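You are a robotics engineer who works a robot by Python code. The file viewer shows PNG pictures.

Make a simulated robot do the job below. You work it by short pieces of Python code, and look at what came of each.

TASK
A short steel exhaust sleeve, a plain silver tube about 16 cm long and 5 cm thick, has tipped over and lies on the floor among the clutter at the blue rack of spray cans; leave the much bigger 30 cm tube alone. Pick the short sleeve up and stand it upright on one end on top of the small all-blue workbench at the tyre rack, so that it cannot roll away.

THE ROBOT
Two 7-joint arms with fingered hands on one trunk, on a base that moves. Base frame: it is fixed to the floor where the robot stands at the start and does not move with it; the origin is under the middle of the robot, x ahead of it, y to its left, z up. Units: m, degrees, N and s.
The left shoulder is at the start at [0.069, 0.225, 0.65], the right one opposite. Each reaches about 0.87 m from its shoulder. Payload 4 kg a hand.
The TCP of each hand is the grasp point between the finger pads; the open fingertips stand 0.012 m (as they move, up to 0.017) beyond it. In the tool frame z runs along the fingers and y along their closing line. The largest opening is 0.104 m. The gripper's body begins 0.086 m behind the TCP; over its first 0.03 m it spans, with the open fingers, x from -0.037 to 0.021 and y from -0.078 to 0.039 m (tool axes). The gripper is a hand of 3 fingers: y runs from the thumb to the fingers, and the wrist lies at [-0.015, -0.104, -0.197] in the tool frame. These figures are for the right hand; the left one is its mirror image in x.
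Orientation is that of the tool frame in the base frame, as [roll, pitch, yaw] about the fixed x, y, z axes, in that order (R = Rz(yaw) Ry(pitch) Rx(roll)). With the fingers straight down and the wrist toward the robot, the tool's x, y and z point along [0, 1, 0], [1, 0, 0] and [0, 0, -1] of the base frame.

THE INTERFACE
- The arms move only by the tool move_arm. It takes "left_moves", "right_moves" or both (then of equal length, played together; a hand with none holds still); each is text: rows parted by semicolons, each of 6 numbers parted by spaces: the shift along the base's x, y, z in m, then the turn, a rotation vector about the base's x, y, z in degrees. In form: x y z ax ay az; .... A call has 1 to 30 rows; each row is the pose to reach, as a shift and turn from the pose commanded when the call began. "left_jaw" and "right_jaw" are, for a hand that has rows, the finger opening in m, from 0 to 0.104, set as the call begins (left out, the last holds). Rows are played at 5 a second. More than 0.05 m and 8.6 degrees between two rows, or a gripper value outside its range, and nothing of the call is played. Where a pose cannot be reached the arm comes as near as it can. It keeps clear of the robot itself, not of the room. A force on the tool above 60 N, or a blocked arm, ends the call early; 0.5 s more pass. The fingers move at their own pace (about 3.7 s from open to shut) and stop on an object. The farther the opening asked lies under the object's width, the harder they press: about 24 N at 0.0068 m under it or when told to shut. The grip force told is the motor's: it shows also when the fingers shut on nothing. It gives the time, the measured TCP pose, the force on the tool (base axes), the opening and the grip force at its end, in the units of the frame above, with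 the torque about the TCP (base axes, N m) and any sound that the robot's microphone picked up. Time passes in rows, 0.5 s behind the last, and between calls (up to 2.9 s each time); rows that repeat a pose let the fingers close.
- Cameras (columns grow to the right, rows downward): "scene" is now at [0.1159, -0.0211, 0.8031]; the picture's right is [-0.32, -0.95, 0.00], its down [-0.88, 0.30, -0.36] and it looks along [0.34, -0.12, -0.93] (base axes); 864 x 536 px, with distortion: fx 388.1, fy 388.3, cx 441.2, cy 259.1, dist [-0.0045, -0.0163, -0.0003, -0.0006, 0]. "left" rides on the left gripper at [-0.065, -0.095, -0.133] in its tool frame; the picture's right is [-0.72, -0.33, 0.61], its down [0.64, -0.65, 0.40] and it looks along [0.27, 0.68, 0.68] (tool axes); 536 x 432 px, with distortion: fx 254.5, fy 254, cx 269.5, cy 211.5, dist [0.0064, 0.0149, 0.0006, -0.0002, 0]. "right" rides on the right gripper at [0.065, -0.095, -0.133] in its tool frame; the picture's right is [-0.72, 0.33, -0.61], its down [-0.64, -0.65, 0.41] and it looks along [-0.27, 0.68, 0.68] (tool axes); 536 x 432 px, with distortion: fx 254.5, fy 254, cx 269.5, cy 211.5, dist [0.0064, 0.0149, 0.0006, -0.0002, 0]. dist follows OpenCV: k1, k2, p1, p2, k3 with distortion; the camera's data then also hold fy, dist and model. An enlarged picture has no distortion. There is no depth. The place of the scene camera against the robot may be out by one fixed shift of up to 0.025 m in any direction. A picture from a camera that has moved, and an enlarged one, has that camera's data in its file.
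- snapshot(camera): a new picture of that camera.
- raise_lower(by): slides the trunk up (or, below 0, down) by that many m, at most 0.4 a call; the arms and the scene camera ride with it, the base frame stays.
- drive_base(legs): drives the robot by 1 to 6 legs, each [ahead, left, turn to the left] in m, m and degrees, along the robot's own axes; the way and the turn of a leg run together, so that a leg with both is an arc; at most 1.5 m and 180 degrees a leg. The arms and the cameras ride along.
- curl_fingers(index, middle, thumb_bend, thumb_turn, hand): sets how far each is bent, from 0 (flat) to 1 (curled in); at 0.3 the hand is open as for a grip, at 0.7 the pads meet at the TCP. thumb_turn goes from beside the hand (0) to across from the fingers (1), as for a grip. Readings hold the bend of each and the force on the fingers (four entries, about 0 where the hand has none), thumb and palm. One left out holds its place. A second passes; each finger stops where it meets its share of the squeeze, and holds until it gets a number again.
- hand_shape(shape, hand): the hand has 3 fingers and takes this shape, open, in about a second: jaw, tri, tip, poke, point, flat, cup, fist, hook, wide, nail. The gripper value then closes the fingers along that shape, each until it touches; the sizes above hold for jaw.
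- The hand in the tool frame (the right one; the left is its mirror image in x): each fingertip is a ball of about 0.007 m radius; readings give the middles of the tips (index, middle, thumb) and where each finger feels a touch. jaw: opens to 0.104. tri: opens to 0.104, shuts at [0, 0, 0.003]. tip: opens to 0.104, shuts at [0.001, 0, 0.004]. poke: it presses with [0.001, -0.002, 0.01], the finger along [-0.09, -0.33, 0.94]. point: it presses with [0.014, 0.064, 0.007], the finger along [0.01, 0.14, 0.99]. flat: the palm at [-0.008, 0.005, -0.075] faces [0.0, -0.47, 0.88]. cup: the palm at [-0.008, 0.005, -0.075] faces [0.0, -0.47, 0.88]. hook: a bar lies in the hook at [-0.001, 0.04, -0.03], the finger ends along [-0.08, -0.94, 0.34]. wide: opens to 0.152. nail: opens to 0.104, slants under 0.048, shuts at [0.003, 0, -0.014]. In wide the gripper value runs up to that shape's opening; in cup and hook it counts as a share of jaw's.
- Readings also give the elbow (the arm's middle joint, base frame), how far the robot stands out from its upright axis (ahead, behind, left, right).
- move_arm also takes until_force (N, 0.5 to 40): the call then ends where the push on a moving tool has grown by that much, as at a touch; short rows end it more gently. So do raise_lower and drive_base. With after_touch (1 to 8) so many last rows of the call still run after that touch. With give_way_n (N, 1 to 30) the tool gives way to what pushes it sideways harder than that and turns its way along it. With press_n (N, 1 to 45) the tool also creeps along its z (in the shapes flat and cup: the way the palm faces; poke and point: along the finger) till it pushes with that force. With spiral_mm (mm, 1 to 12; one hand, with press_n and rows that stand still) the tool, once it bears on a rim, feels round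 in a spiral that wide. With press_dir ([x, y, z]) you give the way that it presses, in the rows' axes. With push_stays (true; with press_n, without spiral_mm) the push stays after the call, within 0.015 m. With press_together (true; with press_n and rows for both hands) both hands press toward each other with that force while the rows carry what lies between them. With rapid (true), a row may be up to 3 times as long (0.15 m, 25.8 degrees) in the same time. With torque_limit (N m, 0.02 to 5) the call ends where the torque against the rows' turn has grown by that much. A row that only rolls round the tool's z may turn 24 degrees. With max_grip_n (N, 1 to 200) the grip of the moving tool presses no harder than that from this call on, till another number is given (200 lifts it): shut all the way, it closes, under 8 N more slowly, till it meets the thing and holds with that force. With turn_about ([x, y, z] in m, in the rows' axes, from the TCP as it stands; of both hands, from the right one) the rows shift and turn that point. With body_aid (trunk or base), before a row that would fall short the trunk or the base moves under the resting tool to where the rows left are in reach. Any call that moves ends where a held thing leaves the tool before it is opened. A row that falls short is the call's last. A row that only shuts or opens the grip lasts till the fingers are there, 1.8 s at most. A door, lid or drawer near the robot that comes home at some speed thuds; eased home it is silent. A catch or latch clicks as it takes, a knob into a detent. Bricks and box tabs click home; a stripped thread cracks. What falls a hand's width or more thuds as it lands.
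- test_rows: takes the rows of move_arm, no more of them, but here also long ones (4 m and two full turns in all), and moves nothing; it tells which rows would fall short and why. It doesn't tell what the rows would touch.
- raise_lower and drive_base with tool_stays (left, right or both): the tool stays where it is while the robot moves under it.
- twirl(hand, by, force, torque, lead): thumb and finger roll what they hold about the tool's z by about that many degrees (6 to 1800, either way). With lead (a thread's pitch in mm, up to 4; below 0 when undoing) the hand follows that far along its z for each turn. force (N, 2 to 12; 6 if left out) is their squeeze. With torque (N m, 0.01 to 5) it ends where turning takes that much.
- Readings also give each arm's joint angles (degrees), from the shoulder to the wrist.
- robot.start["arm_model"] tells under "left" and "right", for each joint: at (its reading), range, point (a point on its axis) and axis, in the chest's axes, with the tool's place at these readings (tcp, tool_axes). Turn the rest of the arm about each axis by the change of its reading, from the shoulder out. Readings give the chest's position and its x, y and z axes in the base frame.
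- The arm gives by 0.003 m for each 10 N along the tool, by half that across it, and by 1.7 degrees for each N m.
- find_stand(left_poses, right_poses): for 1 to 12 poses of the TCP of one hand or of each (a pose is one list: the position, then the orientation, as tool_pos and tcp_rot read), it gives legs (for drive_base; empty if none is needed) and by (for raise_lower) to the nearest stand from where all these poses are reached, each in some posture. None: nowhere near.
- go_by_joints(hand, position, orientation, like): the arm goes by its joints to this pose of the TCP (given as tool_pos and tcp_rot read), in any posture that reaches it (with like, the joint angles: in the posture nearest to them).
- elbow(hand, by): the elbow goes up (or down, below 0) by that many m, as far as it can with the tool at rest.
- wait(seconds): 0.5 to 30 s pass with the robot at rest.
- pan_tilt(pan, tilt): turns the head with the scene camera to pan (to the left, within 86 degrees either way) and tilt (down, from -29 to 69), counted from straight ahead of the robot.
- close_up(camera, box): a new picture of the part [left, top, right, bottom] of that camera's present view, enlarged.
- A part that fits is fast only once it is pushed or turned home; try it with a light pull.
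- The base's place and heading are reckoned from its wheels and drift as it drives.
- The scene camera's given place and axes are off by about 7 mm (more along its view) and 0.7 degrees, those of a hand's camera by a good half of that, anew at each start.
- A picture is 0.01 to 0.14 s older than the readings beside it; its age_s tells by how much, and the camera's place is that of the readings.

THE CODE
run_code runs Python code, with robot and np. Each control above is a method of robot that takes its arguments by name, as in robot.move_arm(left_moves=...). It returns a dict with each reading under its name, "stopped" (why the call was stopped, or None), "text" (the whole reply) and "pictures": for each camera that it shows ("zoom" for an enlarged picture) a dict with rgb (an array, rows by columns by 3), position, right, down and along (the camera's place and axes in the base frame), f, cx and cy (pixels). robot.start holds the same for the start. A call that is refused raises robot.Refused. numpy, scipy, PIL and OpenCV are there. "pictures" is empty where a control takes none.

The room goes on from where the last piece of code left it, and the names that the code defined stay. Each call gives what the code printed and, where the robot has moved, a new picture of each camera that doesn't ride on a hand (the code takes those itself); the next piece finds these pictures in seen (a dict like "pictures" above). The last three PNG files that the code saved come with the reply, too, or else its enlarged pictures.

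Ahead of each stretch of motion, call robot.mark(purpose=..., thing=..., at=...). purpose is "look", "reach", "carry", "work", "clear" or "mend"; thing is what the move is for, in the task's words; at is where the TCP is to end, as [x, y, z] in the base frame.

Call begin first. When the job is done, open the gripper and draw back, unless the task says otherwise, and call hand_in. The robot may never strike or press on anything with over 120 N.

Request:
begin()

```text
The code runs in /workdir/runs/start0.
time_s: 0.0
left_tool_pos: [0.4746, 0.2917, 0.2874]
left_tcp_rot: [-179.9, 0.0, 90.0]
left_ft_force: [0.0, 0.9, 0.1]
left_wrist_torque: [0.01, 0.03, 0.0]
left_gripper_width: 0.1036
left_grip_force: 0.0
left_shape: jaw
left_bend: [0.3, 0.3, 0.3, 0.97]
left_finger forces: [0.0, 0.0, 0.0, 0.1, 0.1, 0.1]
left_fingertips: [[-0.0063, 0.0578, 0.0032], [0.0106, 0.059, 0.0041], [0.0, -0.0602, 0.0019]]
left_joint angles: [-3.0, 39.8, -6.7, 124.4, 25.6, -75.8, 25.9]
left_elbow: [0.0844, 0.4269, 0.4001]
right_tool_pos: [0.5033, -0.0795, 0.3149]
right_tcp_rot: [-179.9, 0.2, 90.0]
right_ft_force: [1.0, 0.4, -0.7]
right_wrist_torque: [-0.02, -0.03, 0.0]
right_gripper_width: 0.1034
right_grip_force: 0.0
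right_shape: jaw
right_bend: [0.3, 0.3, 0.3, 0.97]
right_finger forces: [0.1, 0.1, 0.0, 0.0, 0.0, 0.0]
right_fingertips: [[0.0055, 0.0584, 0.0033], [-0.0105, 0.0585, 0.004], [-0.0004, -0.0593, 0.0015]]
right_joint angles: [41.5, 42.9, -57.6, 121.0, -157.3, 88.0, -106.2]
right_elbow: [0.2957, -0.3991, 0.4853]
trunk travel left (down, up): [-0.065, 0.875]
robot x, y, heading: [0.0007, 0.0016, 0.1]
stands out: [0.579, 0.346, 0.506, 0.468]
chest position: [0.0018, 0.0004, 0.6481]
chest axes: [[1.0, 0.0, -0.0019], [0.0, 1.0, -0.0005], [0.0019, 0.0005, 1.0]]
head pan, tilt: [-18.5, 68.8]
at 0 s; pictures: scene
```

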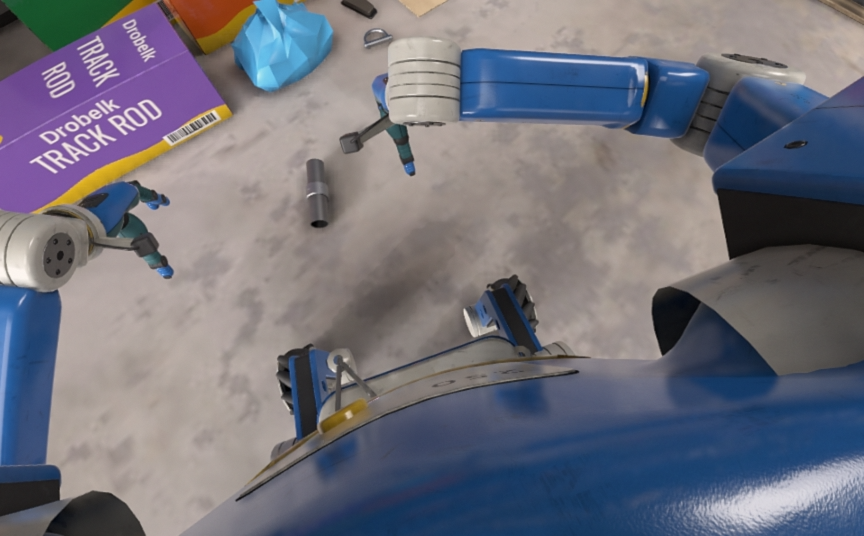

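```python
import numpy as np, cv2
from PIL import Image
S=robot.start
print(S.keys())
p=S['pictures']['scene']
print({k:(v if k!='rgb' else v.shape) for k,v in p.items()})
print(S['arm_model'])
z=robot.close_up(camera='scene',box=[260,140,380,240])
print({k:(v if k!='rgb' else v.shape) for k,v in z['pictures']['zoom'].items()})
```

```text
dict_keys(['stopped', 'text', 'time_s', 'left_tool_pos', 'left_tcp_rot', 'left_ft_force', 'left_wrist_torque', 'left_gripper_width', 'left_grip_force', 'left_shape', 'left_bend', 'left_finger forces', 'left_fingertips', 'left_joint angles', 'left_elbow', 'right_tool_pos', 'right_tcp_rot', 'right_ft_force', 'right_wrist_torque', 'right_gripper_width', 'right_grip_force', 'right_shape', 'right_bend', 'right_finger forces', 'right_fingertips', 'right_joint angles', 'right_elbow', 'trunk travel left (down, up)', 'robot x, y, heading', 'stands out', 'chest position', 'chest axes', 'head pan, tilt', 'pictures', 'arm_model'])
{'position': array([ 0.1159, -0.0211,  0.8031]), 'right': array([-0.3176, -0.9482,  0.0011]), 'down': array([-0.8845,  0.2958, -0.3608]), 'along': array([ 0.3418, -0.1156, -0.9326]), 'f': 388.1, 'cx': 441.2, 'cy': 259.1, 'fy': 388.3, 'dist': array([-0.0045, -0.0163, -0.0003, -0.0006,  0.    ]), 'model': 'radial', 'age_s': 0.05, 'rgb': (536, 864, 3)}
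{'left': {'at': [-3.04, 39.77, -6.75, 124.42, 25.6, -75.84, 25.87], 'range': [[-66.0, 170.0], [-23.0, 147.0], [-147.0, 147.0], [2.0, 144.0], [-164.0, 164.0], [-115.0, 115.0], [-172.0, 172.0]], 'point': [[0.0687, 0.1547, 0.0011], [0.0676, 0.2246, 0.0011], [0.0631, 0.2861, -0.0725], [0.0821, 0.4271, -0.248], [0.1841, 0.3984, -0.2351], [0.3675, 0.3062, -0.163], [0.4008, 0.3063, -0.2068]], 'axis': [[0.0006, -0.9552, -0.296], [0.9987, 0.0157, -0.0487], [0.0475, -0.6398, 0.7671], [-0.1363, -0.7649, -0.6295], [-0.8431, 0.4233, -0.3318], [-0.3477, -0.8996, -0.2642], [-0.6041, -0.0006, 0.7969]], 'slides': [False, False, False, False, False, False, False], 'tcp': [0.4725, 0.2913, -0.3599], 'tool_axes': [[-0.0001, 1.0, 0.0007], [1.0, 0.0001, 0.0029], [0.0029, 0.0007, -1.0]]}, 'right': {'at': [41.52, 42.9, -57.64, 121.01, -157.35, 87.97, -106.18], 'range': [[-66.0, 170.0], [-23.0, 147.0], [-147.0, 147.0], [2.0, 144.0], [-164.0, 164.0], [-115.0, 115.0], [-172.0, 172.0]], 'point': [[0.0687, -0.1553, 0.0009], [0.0824, -0.2238, 0.0059], [0.1399, -0.2827, -0.0436], [0.2932, -0.3976, -0.1634], [0.3435, -0.3035, -0.1646], [0.3965, -0.0947, -0.1341], [0.4298, -0.0947, -0.178]], 'axis': [[-0.0006, -0.9555, 0.295], [-0.7474, -0.1956, -0.6349], [0.5983, -0.6135, -0.5154], [0.4768, -0.2443, 0.8444], [0.2437, 0.9597, 0.14], [-0.7653, 0.279, -0.5801], [0.604, -0.0001, -0.797]], 'slides': [False, False, False, False, False, False, False], 'tcp': [0.5015, -0.0796, -0.3311], 'tool_axes': [[0.0003, 1.0, 0.0001], [1.0, -0.0003, 0.0028], [0.0028, 0.0001, -1.0]]}}
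{'position': array([ 0.1159, -0.0211,  0.8031]), 'right': array([-0.3176, -0.9482,  0.0011]), 'down': array([-0.8845,  0.2958, -0.3608]), 'along': array([ 0.3418, -0.1156, -0.9326]), 'f': 2082.2, 'cx': 1083.1, 'cy': 639.7, 'age_s': 0.05, 'rgb': (538, 864, 3)}
at 0 s; pictures: 002_zoom.png
```

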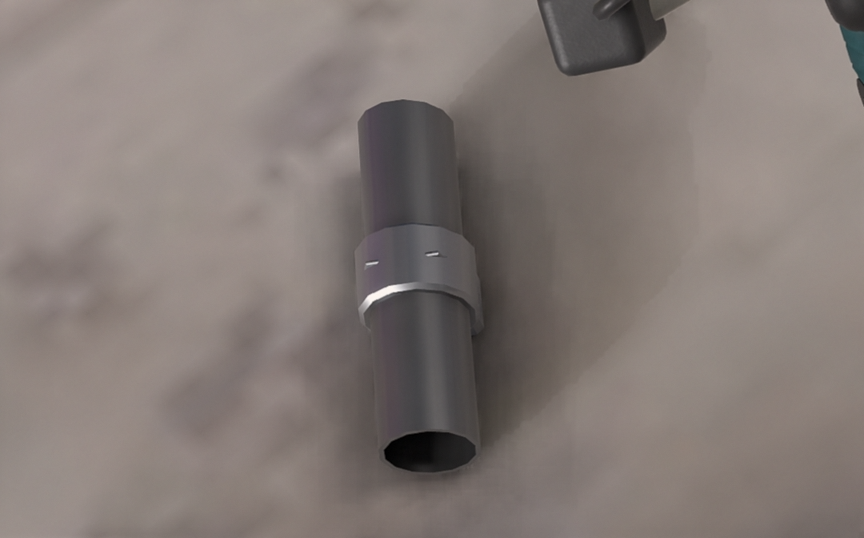

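```python
def ray(p,u,v):
    fx=p['f']; fy=p.get('fy',fx)
    if 'dist' in p:
        K=np.array([[fx,0,p['cx']],[0,fy,p['cy']],[0,0,1.]])
        x,y=cv2.undistortPoints(np.array([[[u,v]]],float),K,np.array(p['dist'],float))[0,0]
    else:
        x=(u-p['cx'])/fx;y=(v-p['cy'])/fy
    d=np.array(p['along'])+x*np.array(p['right'])+y*np.array(p['down'])
    return np.array(p['position']),d/np.linalg.norm(d)
def hit(p,u,v,z=0):
    o,d=ray(p,u,v); return o+d*(z-o[2])/d[2]
def proj(p,X):
    d=np.array(X)-np.array(p['position']); 
    c=np.array([d@p['right'],d@p['down'],d@p['along']])
    fx=p['f']; fy=p.get('fy',fx)
    K=np.array([[fx,0,p['cx']],[0,fy,p['cy']],[0,0,1.]])
    return cv2.projectPoints(c[None],np.zeros(3),np.zeros(3),K,np.array(p.get('dist',np.zeros(5)),float))[0][0,0]
np.set_printoptions(precision=4,suppress=True)
z0=z['pictures']['zoom']
a=hit(z0,430,451,0.025); b=hit(z0,405,121,0.025)
print(a,b,np.linalg.norm(a-b),(a+b)/2,np.degrees(np.arctan2(*(b-a)[[1,0]])))
print(np.linalg.norm(hit(z0,381,455,.025)-hit(z0,479,449,.025)),np.linalg.norm(hit(z0,358,124,.025)-hit(z0,454,120,.025)),np.linalg.norm(hit(z0,357,285,.025)-hit(z0,480,280,.025)))
for c in ['left','right']:
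    s=robot.snapshot(camera=c); Image.fromarray(s['pictures'][c]['rgb']).save(c+'.png')
```

```text
[0.5667 0.1129 0.025 ] [0.7302 0.0892 0.025 ] 0.16517077858128834 [0.6484 0.101  0.025 ] -8.24105033410762
0.04043855541262516 0.042331129005171636 0.05252151357023535
at 0 s; pictures: left.png, right.png
```

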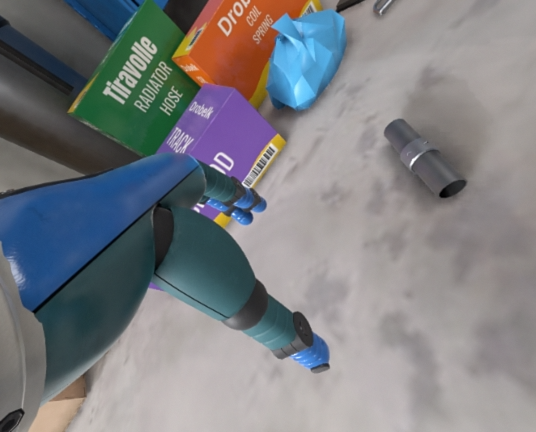

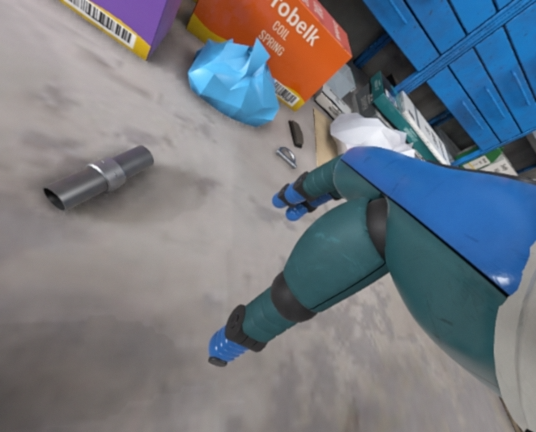

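```python
hand0={c:robot.snapshot(camera=c)['pictures'][c] for c in ['left','right']}
zl=robot.close_up(camera='left',box=[370,105,485,210])['pictures']['zoom']
zr=robot.close_up(camera='right',box=[35,130,165,225])['pictures']['zoom']
Image.fromarray(zl['rgb']).save('zl.png');Image.fromarray(zr['rgb']).save('zr.png')
robot.mark(purpose='look',thing='blue rack of spray cans and small all-blue workbench',at=S['right_tool_pos'])
r=robot.pan_tilt(pan=0,tilt=12)
print(r['text'])
```

```text
time_s: 1.7
left_tool_pos: [0.4749, 0.2918, 0.2869]
left_tcp_rot: [-179.9, 0.1, 90.0]
left_ft_force: [-0.1, 0.6, 0.1]
left_wrist_torque: [0.0, 0.0, 0.01]
left_gripper_width: 0.1036
left_grip_force: 0.0
left_shape: jaw
left_bend: [0.3, 0.3, 0.3, 0.97]
left_finger forces: [0.1, 0.0, 0.0, 0.0, 0.1, 0.0]
left_fingertips: [[-0.0063, 0.0578, 0.0032], [0.0106, 0.059, 0.0041], [0.0, -0.0602, 0.0019]]
left_joint angles: [-3.0, 39.8, -6.8, 124.3, 25.7, -75.8, 25.8]
left_elbow: [0.0844, 0.4269, 0.4001]
right_tool_pos: [0.5036, -0.0793, 0.3145]
right_tcp_rot: [-179.9, 0.2, 90.0]
right_ft_force: [-0.6, -1.0, 0.3]
right_wrist_torque: [0.01, -0.01, -0.02]
right_gripper_width: 0.1034
right_grip_force: 0.1
right_shape: jaw
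right_bend: [0.3, 0.3, 0.3, 0.97]
right_finger forces: [0.1, 0.1, 0.0, 0.0, 0.0, 0.0]
right_fingertips: [[0.0055, 0.0584, 0.0033], [-0.0105, 0.0585, 0.004], [-0.0004, -0.0593, 0.0015]]
right_joint angles: [41.6, 42.8, -57.7, 120.9, -157.3, 87.9, -106.2]
right_elbow: [0.2957, -0.3991, 0.4853]
trunk travel left (down, up): [-0.065, 0.875]
robot x, y, heading: [0.0007, 0.0016, 0.1]
stands out: [0.579, 0.346, 0.506, 0.468]
chest position: [0.0018, 0.0005, 0.6481]
chest axes: [[1.0, 0.0, -0.0019], [0.0, 1.0, -0.0006], [0.0019, 0.0006, 1.0]]
head pan, tilt: [0.1, 12.0]
at 2 s; pictures: scene, zl.png, zr.png
```

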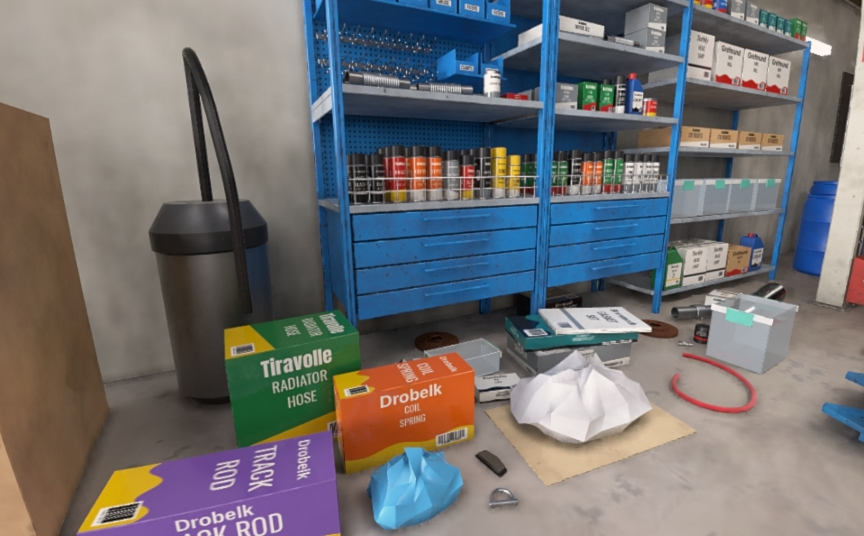

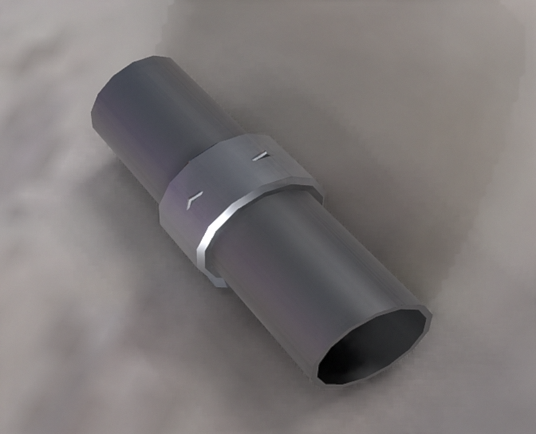

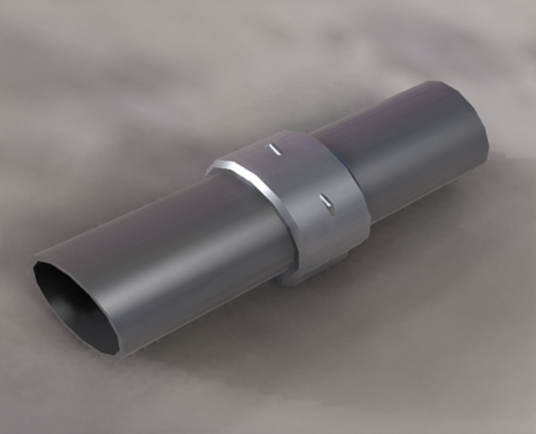

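```python
V={}
V['f']=seen['scene']
z=robot.close_up(camera='scene',box=[640,260,820,372])['pictures']['zoom']; Image.fromarray(z['rgb']).save('a.png')
z=robot.close_up(camera='scene',box=[380,290,680,476])['pictures']['zoom']; Image.fromarray(z['rgb']).save('b.png')
print(hit(V['f'],673,313,.04),hit(V['f'],710,312,.04))
robot.mark(purpose='look',thing='small all-blue workbench at the tyre rack',at=S['right_tool_pos'])
r=robot.pan_tilt(pan=-84,tilt=10)
```

```text
[ 2.558  -1.5018  0.04  ] [ 2.5749 -1.7579  0.04  ]
at 4 s; pictures: scene, a.png, b.png
```

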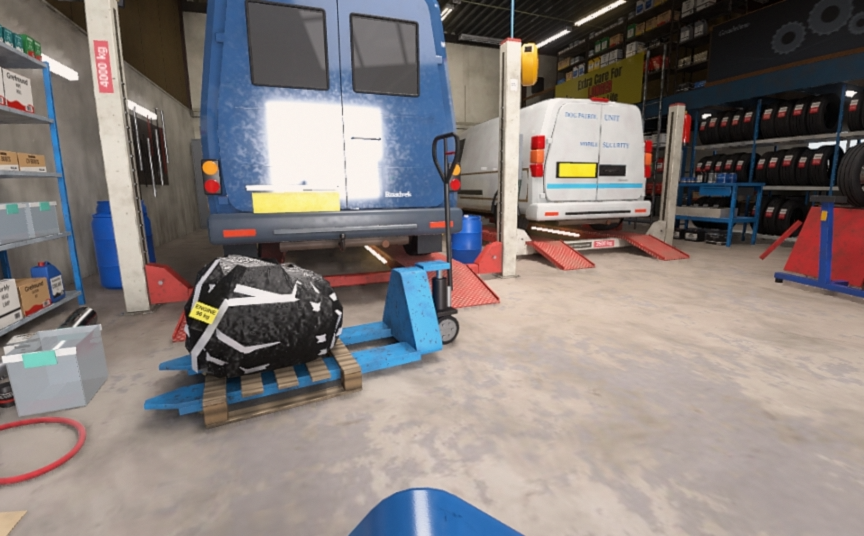

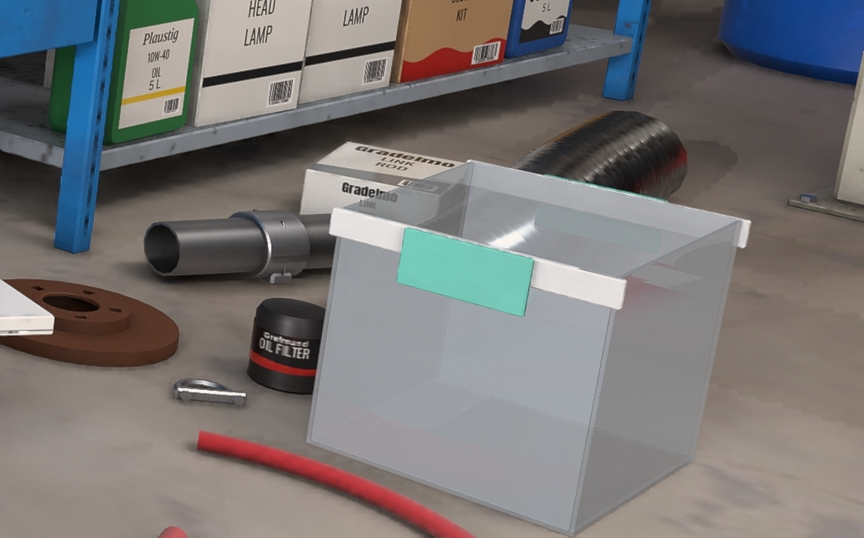

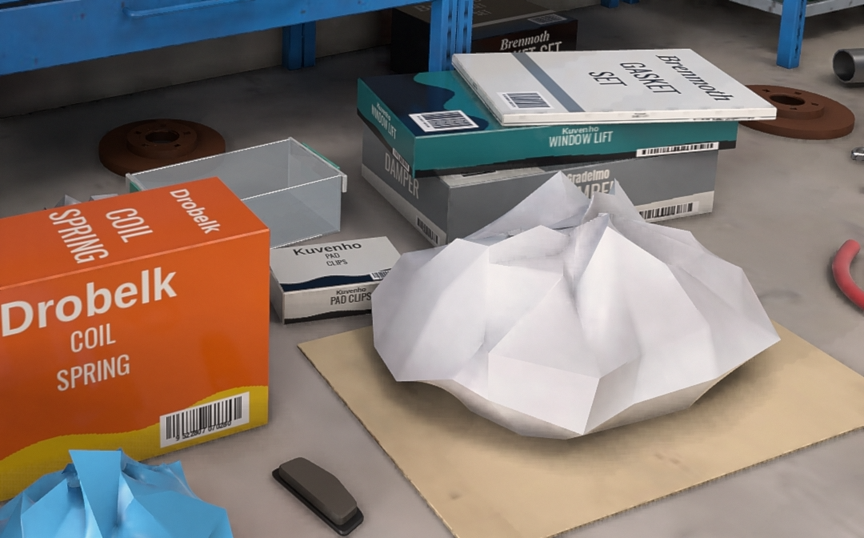

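```python
V['r']=seen['scene']
z=robot.close_up(camera='scene',box=[650,160,800,253])['pictures']['zoom']; Image.fromarray(z['rgb']).save('a.png'); V['rz']=z
z=robot.close_up(camera='scene',box=[564,120,864,306])['pictures']['zoom']; Image.fromarray(z['rgb']).save('b.png'); V['rz2']=z
for n,uv in dict(bench1=(728,246),bench2=(754,244),bench3=(675,240),red=(778,283),red2=(863,298),ramp=(690,258),ramp2=(595,267),ramp3=(500,303),jack=(450,345),pal=(205,428),fork=(146,415),pal2=(362,389)).items(): print(n,hit(V['r'],*uv))
print(V['r']['position'])
```

```text
bench1 [-4.1132 -7.1108  0.    ]
bench2 [-4.7533 -7.4459  0.    ]
bench3 [-3.5891 -7.8631  0.    ]
red [-2.9516 -4.2679  0.    ]
red2 [-3.3201 -3.7213  0.    ]
ramp [-2.8192 -5.7551  0.    ]
ramp2 [-1.3097 -4.9334  0.    ]
ramp3 [-0.0914 -3.2496  0.    ]
jack [ 0.2446 -2.3219  0.    ]
pal [ 1.1245 -1.3855  0.    ]
fork [ 1.4294 -1.4357  0.    ]
pal2 [ 0.6088 -1.7531  0.    ]
[ 0.065  -0.1244  0.9121]
at 4 s; pictures: a.png, b.png
```

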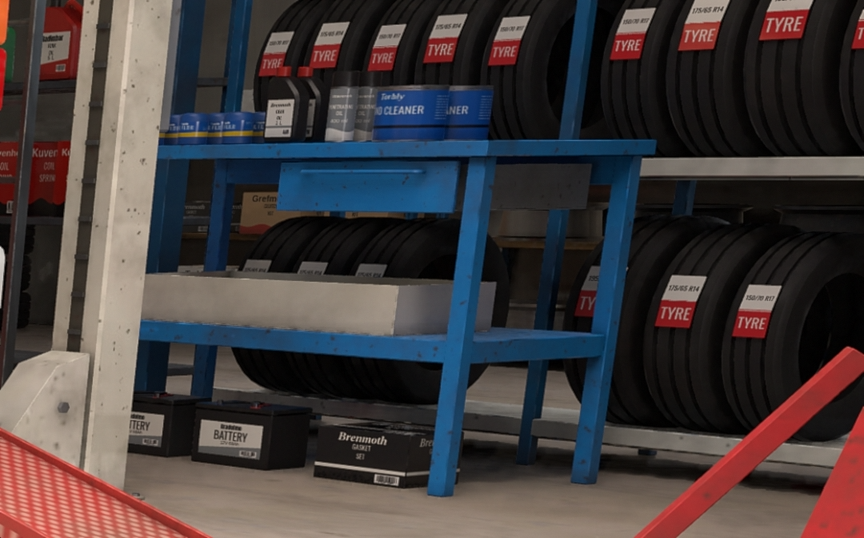

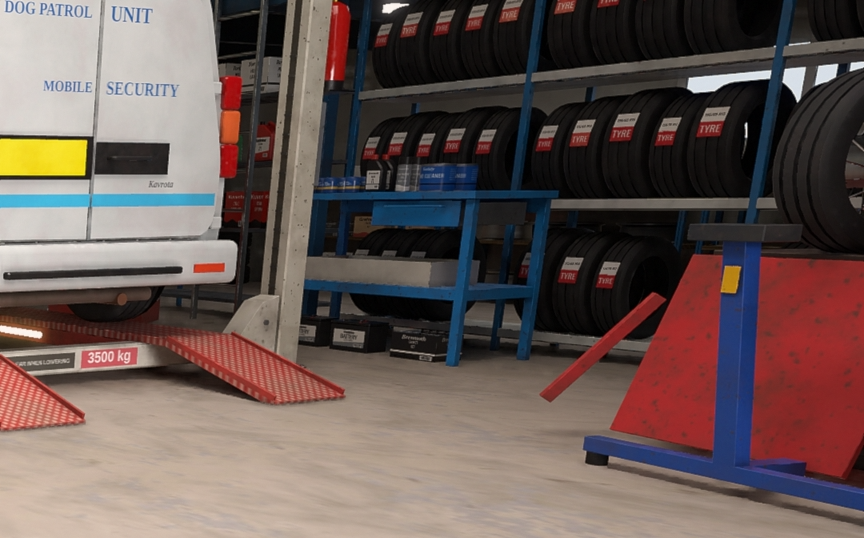

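```python
from scipy.optimize import least_squares
from scipy.spatial.transform import Rotation as Ro, Slerp
def tri(obs):
    A=np.zeros((3,3));b=np.zeros(3);rs=[ray(*o) for o in obs]
    for o,d in rs:
        M=np.eye(3)-np.outer(d,d);A+=M;b+=M@o
    X=np.linalg.solve(A,b)
    return X,[round(float(np.linalg.norm(np.cross(X-o,d))),4) for o,d in rs]
print('near',tri([(zl,372,345),(zr,77,306),(z0,430,452)]),tri([(zl,372,345),(zr,77,306)]))
print('markL',tri([(zl,195,197),(zr,275,149),(z0,372,264)]),tri([(zl,195,197),(zr,275,149)]))
print('markR',tri([(zl,261,157),(zr,326,201),(z0,433,254)]),tri([(zl,261,157),(zr,326,201)]))
def circ(c,a,r,n=48):
    u=np.cross(a,[0,0,1.]) if abs(a[2])<.9 else np.cross(a,[1.,0,0]);u/=np.linalg.norm(u);v=np.cross(a,u)
    t=np.linspace(0,2*np.pi,n,endpoint=False);return c+r*(np.outer(np.cos(t),u)+np.outer(np.sin(t),v))
def projN(p,X):
    d=np.array(X)-np.array(p['position']); c=np.c_[d@p['right'],d@p['down'],d@p['along']]
    fx=p['f']; fy=p.get('fy',fx)
    K=np.array([[fx,0,p['cx']],[0,fy,p['cy']],[0,0,1.]])
    return cv2.projectPoints(c,np.zeros(3),np.zeros(3),K,np.array(p.get('dist',np.zeros(5)),float))[0][:,0]
from scipy.spatial import ConvexHull
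def sil_res(p,pts,c,a,r,L):
    P=projN(p,np.r_[circ(c-a*L/2,a,r),circ(c+a*L/2,a,r)])
    E=ConvexHull(P).equations
    return (np.array(pts)@E[:,:2].T+E[:,2]).max(1)
sil={'l':(zl,[(91,110),(93,124),(100,90),(125,67),(152,56),(169,57),(205,94),(240,131),(125,163),(157,202),(240,286),(280,333),(312,375),(325,387),(345,386),(380,373),(412,350),(430,328),(432,313),(380,260),(335,214)],[(160,205),(159,218),(167,187),(192,163),(222,143),(248,134),(266,134),(295,160),(322,188),(180,248),(205,278)]),
 'r':(zr,[(34,258),(33,270),(45,298),(70,329),(100,352),(116,357),(130,352),(200,315),(270,279),(80,234),(140,206),(200,178),(320,129),(380,101),(428,81),(442,82),(462,95),(485,128),(489,150),(485,162),(430,193),(380,219)],[(220,160),(250,144),(285,130),(368,236),(207,172)]),
 's':(z0,[(358,122),(366,109),(385,101),(405,99),(428,102),(446,110),(454,121),(458,180),(461,225),(361,170),(364,225),(372,345),(376,400),(380,450),(392,467),(430,474),(465,467),(479,448),(475,390),(472,345)],[(355,255),(357,290),(359,312),(475,250),(477,275)])}
for k,(p,pts,pc) in sil.items():
    def f(x):
        c=np.array([x[0],x[1],0.0255]);a=np.array([np.cos(x[2]),np.sin(x[2]),0])
        return np.r_[sil_res(p,pts,c,a,x[3],x[4]),sil_res(p,pc,c+a*x[7],a,x[5],x[6]),(x[6]-.03)*50,x[7]*50]
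    s=least_squares(f,[.648,.101,-.14,.02,.16,.025,.03,0],x_scale=.01)
    print(k,s.x,np.degrees(s.x[2]),np.abs(s.fun).max())
p0=S['pictures']['scene']
for n,uv in dict(purple_fr=(232,113),purple_near=(45,212),rag=(270,90),wheelL=(292,348),wheelR=(510,277)).items(): print(n,hit(p0,*uv),hit(p0,*uv,.1))
```

```text
near (array([0.5663, 0.1155, 0.0248]), [0.0023, 0.0031, 0.0025]) (array([0.5653, 0.1168, 0.0268]), [0.0023, 0.0023])
markL (array([0.6472, 0.1156, 0.0455]), [0.0028, 0.0024, 0.0018]) (array([0.6461, 0.1164, 0.0463]), [0.0024, 0.0024])
markR (array([0.6434, 0.0905, 0.0449]), [0.0034, 0.0025, 0.0023]) (array([0.6419, 0.0915, 0.0458]), [0.0027, 0.0027])
l [ 0.6411  0.104  -0.1575  0.0193  0.1596  0.0246  0.0273 -0.0006] -9.021309181129102 4.225441331542649
r [ 0.6469  0.1044 -0.1623  0.0203  0.159   0.0246  0.0285 -0.0001] -9.298347886290951 2.6245607085803613
s [ 0.6464  0.101  -0.1467  0.0201  0.1625  0.0248  0.0288  0.0023] -8.405443063973621 1.4443139728456913
purple_fr [0.9702 0.2668 0.    ] [0.8638 0.231  0.1   ]
purple_near [0.8234 0.7364 0.    ] [0.7353 0.642  0.1   ]
rag [1.0155 0.1598 0.    ] [0.9035 0.1373 0.1   ]
wheelL [0.3224 0.2296 0.    ] [0.2967 0.1984 0.1   ]
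wheelR [ 0.3229 -0.2497  0.    ] [ 0.2972 -0.2212  0.1   ]
at 4 s; pictures: none, as the robot has not moved
```

```python
z=robot.close_up(camera='right',box=[85,150,135,200])['pictures']['zoom']
im=cv2.resize(z['rgb'],None,fx=2,fy=2,interpolation=cv2.INTER_CUBIC); Image.fromarray(np.clip(im*1.5,0,255).astype('uint8')).save('a.png')
AM=S['arm_model']
def fk(h,q,pts=False):
    m=AM[h];R=np.eye(3);t=np.zeros(3);P=[]
    for i in range(7):
        p=np.array(m['point'][i]);a=np.array(m['axis'][i]);a=a/np.linalg.norm(a)
        P.append(R@p+t)
        Ri=Ro.from_rotvec(a*np.radians(q[i]-m['at'][i])).as_matrix()
        t=R@(p-Ri@p)+t;R=R@Ri
    T=np.array(m['tool_axes']).T
    return (R@np.array(m['tcp'])+t,R@T,np.array(P)) if pts else (R@np.array(m['tcp'])+t,R@T)
def ik(h,p,R,q0,w=0.0005):
    rg=np.array(AM[h]['range']);q0=np.clip(q0,rg[:,0]+.1,rg[:,1]-.1)
    def f(q):
        pp,RR=fk(h,q);return np.r_[(pp-p)*10,Ro.from_matrix(RR@R.T).as_rotvec()*3,(q-q0)*w]
    s=least_squares(f,q0,bounds=(rg[:,0],rg[:,1]));return s.x,np.linalg.norm(s.fun[:6])
C=np.array([0.645,0.103,0.025]);hd=np.radians(-8.8);A=np.array([np.cos(hd),np.sin(hd),0]);Z=np.array([0,0,1.])
def graspR(t,sy):
    t=np.radians(t);z=-Z*np.cos(t)+A*np.sin(t);y=sy*np.cross(Z,A);return np.c_[np.cross(y,z),y,z]
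np.set_printoptions(precision=3,suppress=True,linewidth=150)
for h,sy in [('left',-1),('left',1),('right',1)]:
  for t in [0,20]:
    for dx in [0,.1,.15,.2]:
      for dz in [0,-.06]:
        q,e=ik(h,C-np.array([dx,0,.648+dz]),graspR(t,sy),np.array(AM[h]['at']))
        print(h,sy,t,dx,dz,q.round(),round(e,3))
```

```text
left -1 0 0 0 [  49.    4.   11.   11.   41.  -61. -116.] 0.763
left -1 0 0 -0.06 [  53.    5.    6.   11.   45.  -67. -113.] 0.471
left -1 0 0.1 0 [  44.    4.    3.   11.   48.  -64. -117.] 0.11
left -1 0 0.1 -0.06 [ 34.   9. -13.  42.  57. -76. -99.] 0.003
left -1 0 0.15 0 [  27.    8.  -15.   41.   57.  -70. -104.] 0.003
left -1 0 0.15 -0.06 [ 23.  14. -21.  61.  60. -76. -90.] 0.002
left -1 0 0.2 0 [ 17.  13. -23.  59.  59. -69. -96.] 0.002
left -1 0 0.2 -0.06 [ 15.  19. -26.  75.  61. -74. -85.] 0.001
left -1 20 0 0 [  46.    4.   12.   11.   50.  -51. -136.] 0.37
left -1 20 0 -0.06 [  49.    6.    6.   13.   54.  -57. -130.] 0.043
left -1 20 0.1 0 [  23.    9.  -14.   46.   62.  -56. -119.] 0.003
left -1 20 0.1 -0.06 [  20.   16.  -21.   65.   63.  -60. -103.] 0.002
left -1 20 0.15 0 [  14.   14.  -22.   62.   63.  -54. -110.] 0.002
left -1 20 0.15 -0.06 [ 12.  21. -27.  77.  63. -57. -97.] 0.002
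left -1 20 0.2 0 [   7.   20.  -29.   73.   64.  -50. -104.] 0.002
left -1 20 0.2 -0.06 [  7.  27. -33.  88.  63. -53. -91.] 0.002
left 1 0 0 0 [ 51.  -7. -46.  11.   5. -66. 125.] 0.649
left 1 0 0 -0.06 [ 56.  -7. -38.  11.   0. -73. 122.] 0.348
left 1 0 0.1 0 [ 45. -11. -35.  12. -10. -72. 129.] 0.054
left 1 0 0.1 -0.06 [ 32.  -6. -28.  46. -21. -92. 118.] 0.002
left 1 0 0.15 0 [ 26.  -7. -31.  43. -24. -86. 124.] 0.002
left 1 0 0.15 -0.06 [ 21.  -5. -29.  62. -27. -98. 115.] 0.001
left 1 0 0.2 0 [ 15.  -6. -32.  58. -29. -91. 122.] 0.002
left 1 0 0.2 -0.06 [  11.   -5.  -31.   74.  -32. -101.  114.] 0.001
left 1 20 0 0 [ 47.  -8. -46.  11. -11. -57. 145.] 0.333
left 1 20 0 -0.06 [ 47.  -7. -34.  20. -20. -67. 139.] 0.01
left 1 20 0.1 0 [ 24.  -5. -33.  43. -33. -73. 140.] 0.003
left 1 20 0.1 -0.06 [ 18.  -4. -30.  63. -36. -83. 129.] 0.002
left 1 20 0.15 0 [ 13.  -4. -34.  58. -38. -77. 137.] 0.002
left 1 20 0.15 -0.06 [  8.  -3. -32.  74. -40. -85. 127.] 0.001
left 1 20 0.2 0 [  4.  -3. -36.  68. -42. -79. 136.] 0.002
left 1 20 0.2 -0.06 [ -0.  -2. -35.  83. -43. -87. 127.] 0.001
right 1 0 0 0 [  61.   -8. -140.   11. -164.  -31.  -98.] 0.875
right 1 0 0 -0.06 [  66.   -7. -142.   11. -164.  -36.  -93.] 0.567
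right 1 0 0.1 0 [  57.  -10. -142.   11. -164.  -31.  -98.] 0.237
right 1 0 0.1 -0.06 [  70.   -3. -137.   32. -164.  -26.  -97.] 0.005
right 1 0 0.15 0 [  61.   -6. -136.   28. -164.  -22. -103.] 0.007
right 1 0 0.15 -0.06 [  74.    4. -130.   54. -164.  -11. -103.] 0.003
right 1 0 0.2 0 [  63.    2. -128.   50. -164.   -7. -111.] 0.003
right 1 0 0.2 -0.06 [  73.    9. -125.   68. -162.   -0. -110.] 0.002
right 1 20 0 0 [  57.   -9. -132.   11. -164.  -16. -119.] 0.541
right 1 20 0 -0.06 [  63.  -10. -139.   11. -164.  -20. -108.] 0.192
right 1 20 0.1 0 [  57.   -3. -120.   31. -164.   -3. -131.] 0.005
right 1 20 0.1 -0.06 [  66.    8. -115.   56. -161.    8. -134.] 0.002
right 1 20 0.15 0 [  51.    6. -104.   51. -164.   11. -150.] 0.002
right 1 20 0.15 -0.06 [  58.   14. -104.   69. -162.   20. -147.] 0.001
right 1 20 0.2 0 [  38.   11.  -87.   63. -164.   21. -172.] 0.016
right 1 20 0.2 -0.06 [  44.   18.  -89.   79. -164.   30. -165.] 0.001
at 4 s; pictures: a.png
```

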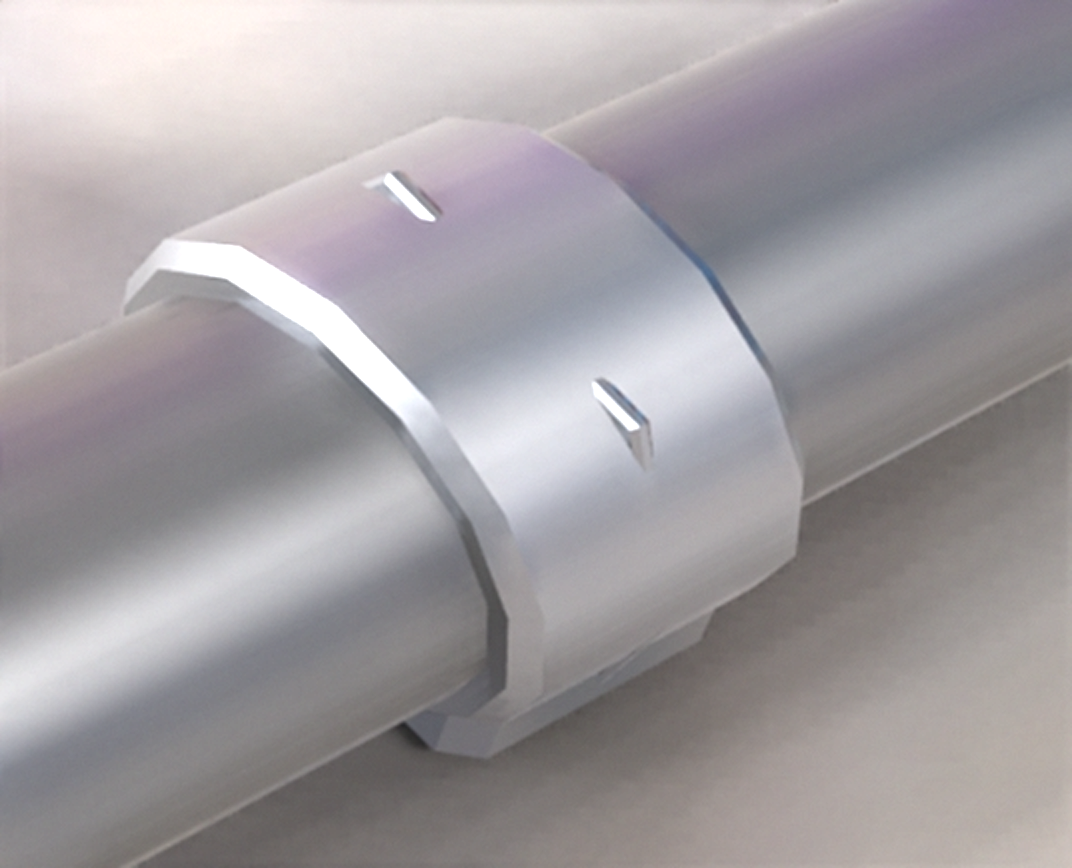

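```python
for t in [0,-8,-12]:
    q,e=ik('left',C-np.array([.15,-.16,.648+.002]),graspR(t,1),np.array(AM['left']['at']));print(t,q.round(),round(e,3))
robot.mark(purpose='reach',thing='short steel exhaust sleeve',at=[0.625,0.132,0.287])
r=robot.drive_base(legs=[[0.15,-0.16,0]])
def show(r,h='left'):
    print('stopped:',r['stopped'])
    for k in ['time_s',h+'_tool_pos',h+'_tcp_rot',h+'_ft_force',h+'_wrist_torque',h+'_gripper_width',h+'_grip_force',h+'_finger forces',h+'_fingertips',h+'_joint angles',h+'_elbow','robot x, y, heading','stands out','chest position','trunk travel left (down, up)']: print(k,r.get(k))
    for k in r:
        if k not in S: print('*',k,r[k])
show(r)
robot.mark(purpose='look',thing='short steel exhaust sleeve',at=r['left_tool_pos'])
r=robot.pan_tilt(pan=20,tilt=55)
for c in ['left','right']:
    s=robot.snapshot(camera=c); V[c]=s['pictures'][c]; Image.fromarray(V[c]['rgb']).save(c+'.png')
```

```text
0 [ 15.   8. -21.  60. -24. -81. 109.] 0.001
-8 [ 21.   7. -22.  52. -19. -85. 106.] 0.002
-12 [ 25.   7. -23.  47. -16. -87. 104.] 0.002
stopped: None
time_s 5.6
left_tool_pos [0.6241, 0.1324, 0.2863]
left_tcp_rot [-179.9, 0.0, 89.8]
left_ft_force [-0.4, 0.0, -0.5]
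left_wrist_torque [0.0, 0.01, -0.02]
left_gripper_width 0.1036
left_grip_force 0.0
left_finger forces [0.0, 0.0, 0.0, 0.1, 0.0, 0.0]
left_fingertips [[-0.0063, 0.0578, 0.0032], [0.0106, 0.059, 0.0041], [0.0, -0.0602, 0.0019]]
left_joint angles [-3.0, 39.8, -6.8, 124.4, 25.6, -75.9, 25.9]
left_elbow [0.2357, 0.2721, 0.4013]
robot x, y, heading [0.1501, -0.1564, -0.3]
stands out [0.579, 0.344, 0.505, 0.468]
chest position [0.1503, -0.1559, 0.6493]
trunk travel left (down, up) [-0.065, 0.875]
at 8 s; pictures: scene, left.png, right.png
```

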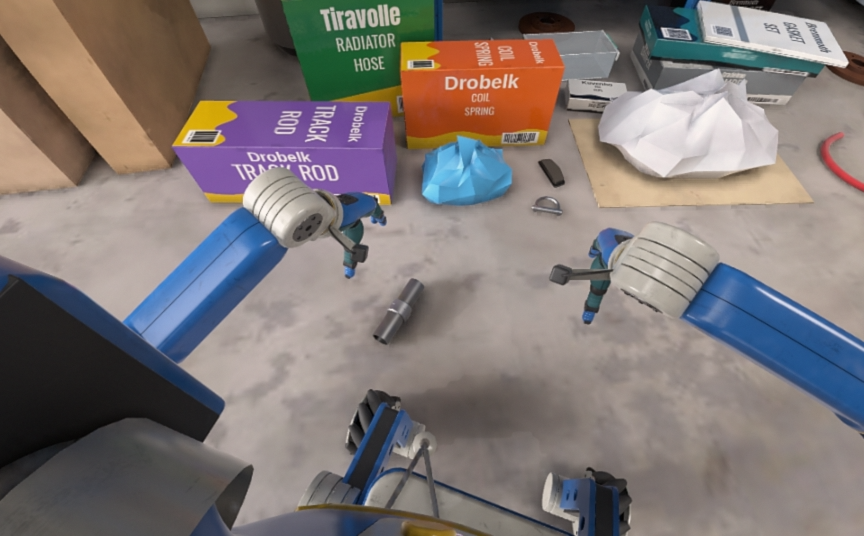

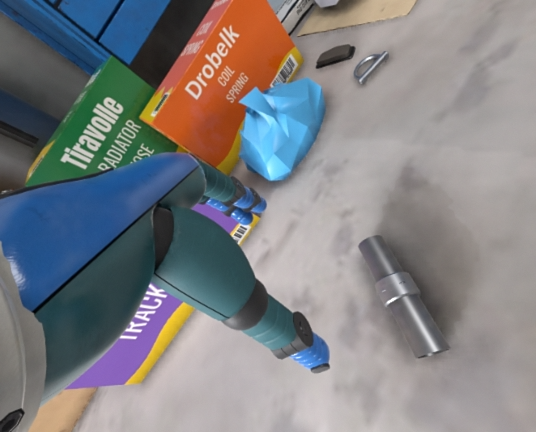

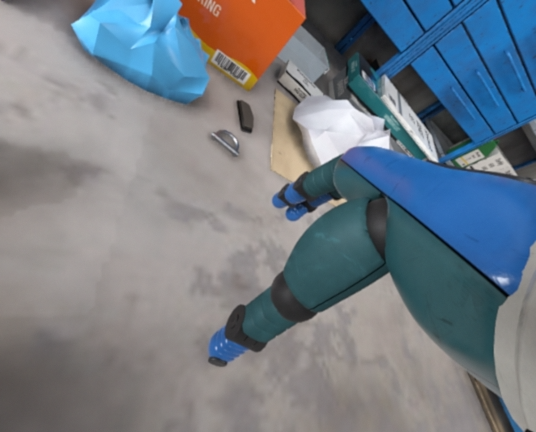

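```python
def overlay(p,c,a,name):
    im=p['rgb'].copy()
    for rr,L in [(.02,.16),(.0248,.028)]:
        P=projN(p,np.r_[circ(c-a*L/2,a,rr),circ(c+a*L/2,a,rr)])
        H=P[ConvexHull(P).vertices]
        cv2.polylines(im,[np.round(H*16).astype(np.int32)],True,(255,0,0),1,cv2.LINE_AA,4)
    Image.fromarray(im).save(name)
zs=robot.close_up(camera='scene',box=[335,268,465,352])['pictures']['zoom']
zl=robot.close_up(camera='left',box=[325,225,485,370])['pictures']['zoom']
overlay(zs,C,A,'a.png');overlay(zl,C,A,'b.png')
```

```text
at 8 s; pictures: a.png, b.png
```

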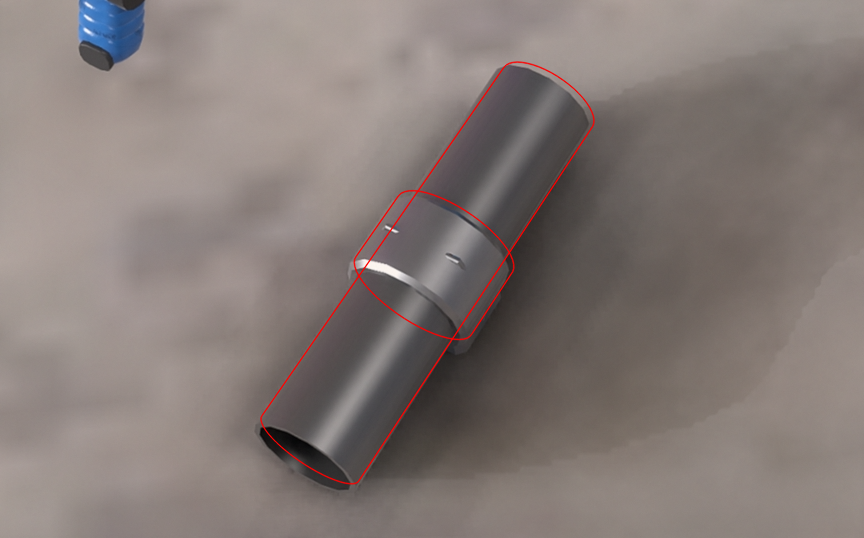

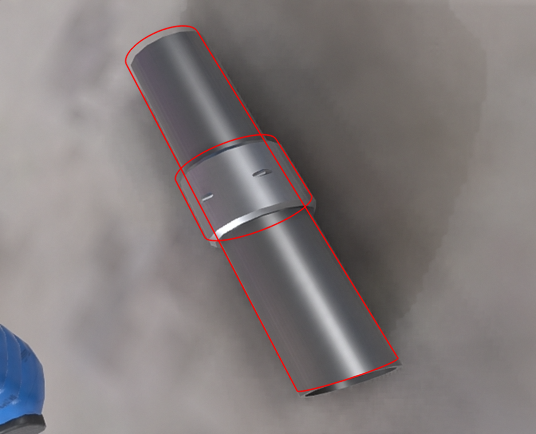

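```python
C=np.array([0.6425,0.1035,0.025])
def pose(r,h='left'): return np.array(r[h+'_tool_pos']),Ro.from_euler('xyz',r[h+'_tcp_rot'],degrees=True).as_matrix()
def rows_from(p0,R0,poses): return '; '.join(' '.join('%.4f'%v for v in np.r_[p-p0,Ro.from_matrix(R@R0.T).as_rotvec(degrees=True)]) for p,R in poses)
def path(p0,R0,p1,R1,n,ease=True):
    w=Ro.from_matrix(R1@R0.T).as_rotvec();out=[]
    for i in range(1,n+1):
        s=i/n
        if ease: s=.5*s+.5*(3*s*s-2*s**3)
        out.append((p0+(p1-p0)*s,Ro.from_rotvec(w*s).as_matrix()@R0))
    return out
Rg=graspR(-10,1); Pg=C-Rg[:,0]*0.002
Pg[2]=0.0245
p0,R0=pose(r)
Ppre=Pg-Rg[:,2]*0.06
rows=rows_from(p0,R0,path(p0,R0,Ppre,Rg,13))
print(robot.test_rows(left_moves=rows+'; '+rows_from(p0,R0,[(Pg,Rg)]))['text'])
```

```text
every row is in reach
left fingertips at the last pose, as now bent (base frame): [[0.658, 0.159, 0.022], [0.641, 0.163, 0.024], [0.634, 0.045, 0.024]]
at 8 s; pictures: scene
```

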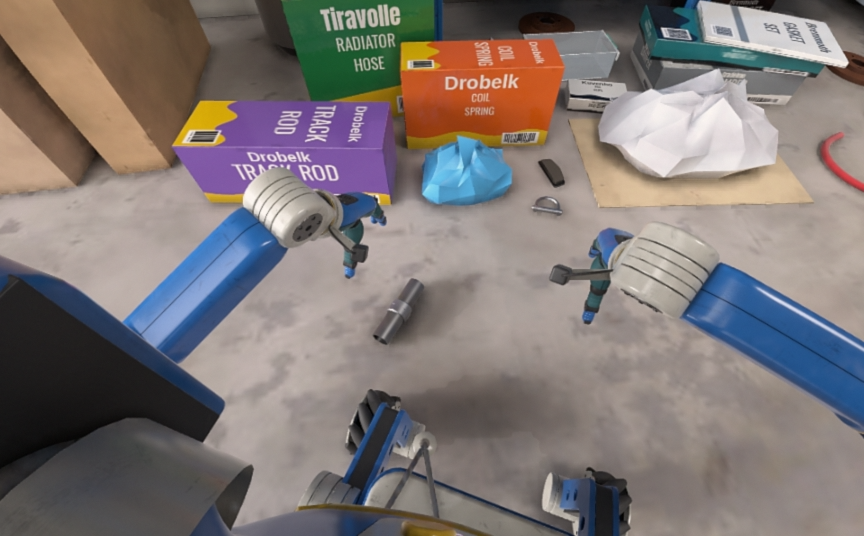

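```python
robot.mark(purpose='reach',thing='short steel exhaust sleeve',at=Pg.tolist())
r=robot.move_arm(left_moves=rows,left_jaw=0.08)
show(r);print(Ppre,Ro.from_matrix(Rg).as_euler('xyz',degrees=True))
V['left']=robot.snapshot(camera='left')['pictures']['left']
overlay(V['left'],C,A,'a.png')
```

```text
stopped: None
time_s 11.5
left_tool_pos [0.6537, 0.1017, 0.0852]
left_tcp_rot [-179.9, -10.1, 171.1]
left_ft_force [0.9, 0.2, 0.2]
left_wrist_torque [0.01, 0.01, 0.0]
left_gripper_width 0.0783
left_grip_force 0.1
left_finger forces [0.1, 0.1, 0.0, 0.0, 0.0, 0.0]
left_fingertips [[-0.0058, 0.0468, 0.0042], [0.0107, 0.047, 0.0041], [0.0, -0.0482, 0.0033]]
left_joint angles [19.5, 6.9, -17.1, 65.9, -22.3, -97.1, 96.6]
left_elbow [0.3581, 0.0876, 0.361]
robot x, y, heading [0.1499, -0.1565, -0.3]
stands out [0.596, 0.344, 0.335, 0.468]
chest position [0.1504, -0.1562, 0.6489]
trunk travel left (down, up) [-0.065, 0.875]
* left joints allow a turn about the tool's z of [190.0, -50.0]
[0.655 0.102 0.084] [180.  -10.  171.2]
at 11 s; pictures: scene, a.png
```

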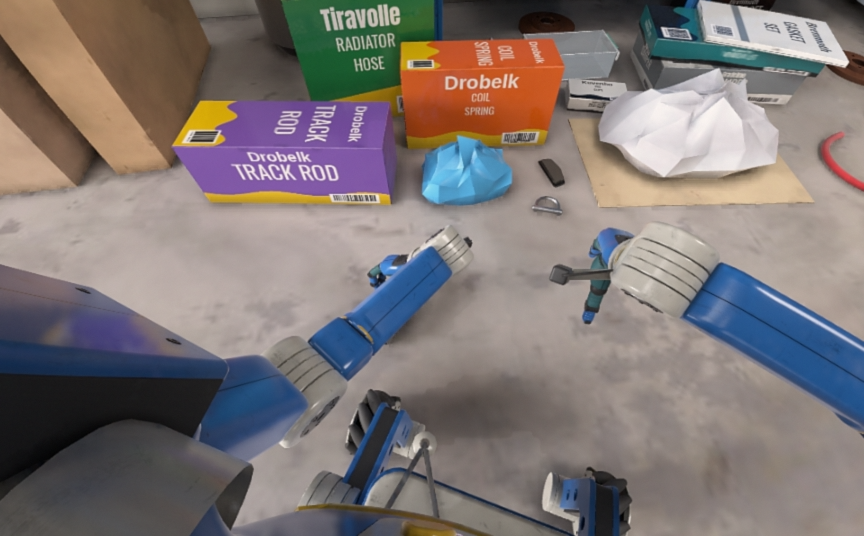

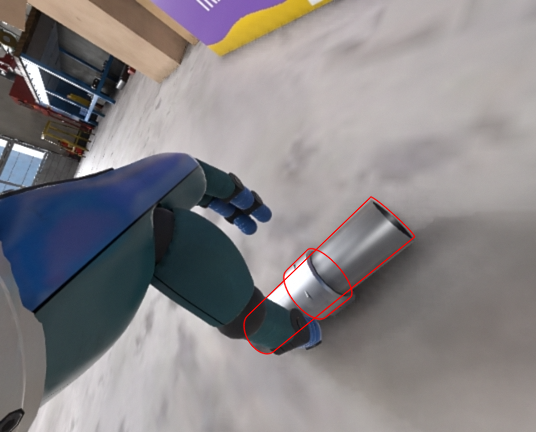

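```python
Pg2=Pg+np.array([0.001,0,-0.001])
r=robot.move_arm(left_moves=rows_from(Ppre,Rg,path(Ppre,Rg,Pg2,Rg,5)))
show(r)
if r['stopped'] is None and np.linalg.norm(r['left_ft_force'])<5:
    r=robot.move_arm(left_moves='0 0 0 0 0 0',left_jaw=0.0)
    show(r)
V['left']=robot.snapshot(camera='left')['pictures']['left']
overlay(V['left'],C,A,'a.png')
```

```text
stopped: None
time_s 12.9
left_tool_pos [0.6442, 0.1036, 0.0246]
left_tcp_rot [-179.9, -10.1, 171.1]
left_ft_force [-0.9, 0.1, -0.7]
left_wrist_torque [0.01, 0.02, 0.0]
left_gripper_width 0.0783
left_grip_force 0.1
left_finger forces [0.0, 0.1, 0.0, 0.1, 0.1, 0.1]
left_fingertips [[-0.0058, 0.0468, 0.0042], [0.0107, 0.047, 0.0041], [0.0, -0.0482, 0.0033]]
left_joint angles [21.4, 4.9, -17.1, 51.3, -23.1, -86.3, 102.2]
left_elbow [0.367, 0.076, 0.3643]
robot x, y, heading [0.1498, -0.1565, -0.3]
stands out [0.586, 0.344, 0.336, 0.468]
chest position [0.1504, -0.1562, 0.6489]
trunk travel left (down, up) [-0.065, 0.875]
* left joints allow a turn about the tool's z of [160.0, -20.0]
stopped: None
time_s 15.1
left_tool_pos [0.6447, 0.1043, 0.0243]
left_tcp_rot [-179.8, -10.2, 171.3]
left_ft_force [0.2, 0.8, 0.3]
left_wrist_torque [-0.06, 0.02, 0.01]
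left_gripper_width 0.0411
left_grip_force 23.8
left_finger forces [14.4, 8.2, 0.1, 0.0, 21.8, 0.0]
left_fingertips [[-0.0059, 0.0268, 0.0039], [0.0105, 0.028, 0.0043], [0.0005, -0.0309, 0.0028]]
left_joint angles [21.5, 4.9, -17.1, 51.1, -23.0, -86.1, 102.2]
left_elbow [0.3672, 0.0734, 0.3632]
robot x, y, heading [0.1498, -0.1565, -0.3]
stands out [0.587, 0.344, 0.328, 0.468]
chest position [0.1504, -0.1562, 0.6489]
trunk travel left (down, up) [-0.065, 0.875]
* left_mean force [-0.11, -0.02, -0.13]
* left_touch [[-0.0062, 0.023, 0.0031], [0.0111, 0.0229, 0.0046], [0.0001, -0.0258, 0.003]]
* right_mean force [-0.16, 0.19, 0.05]
* left joints allow a turn about the tool's z of [160.0, -20.0]
at 15 s; pictures: scene, a.png
```

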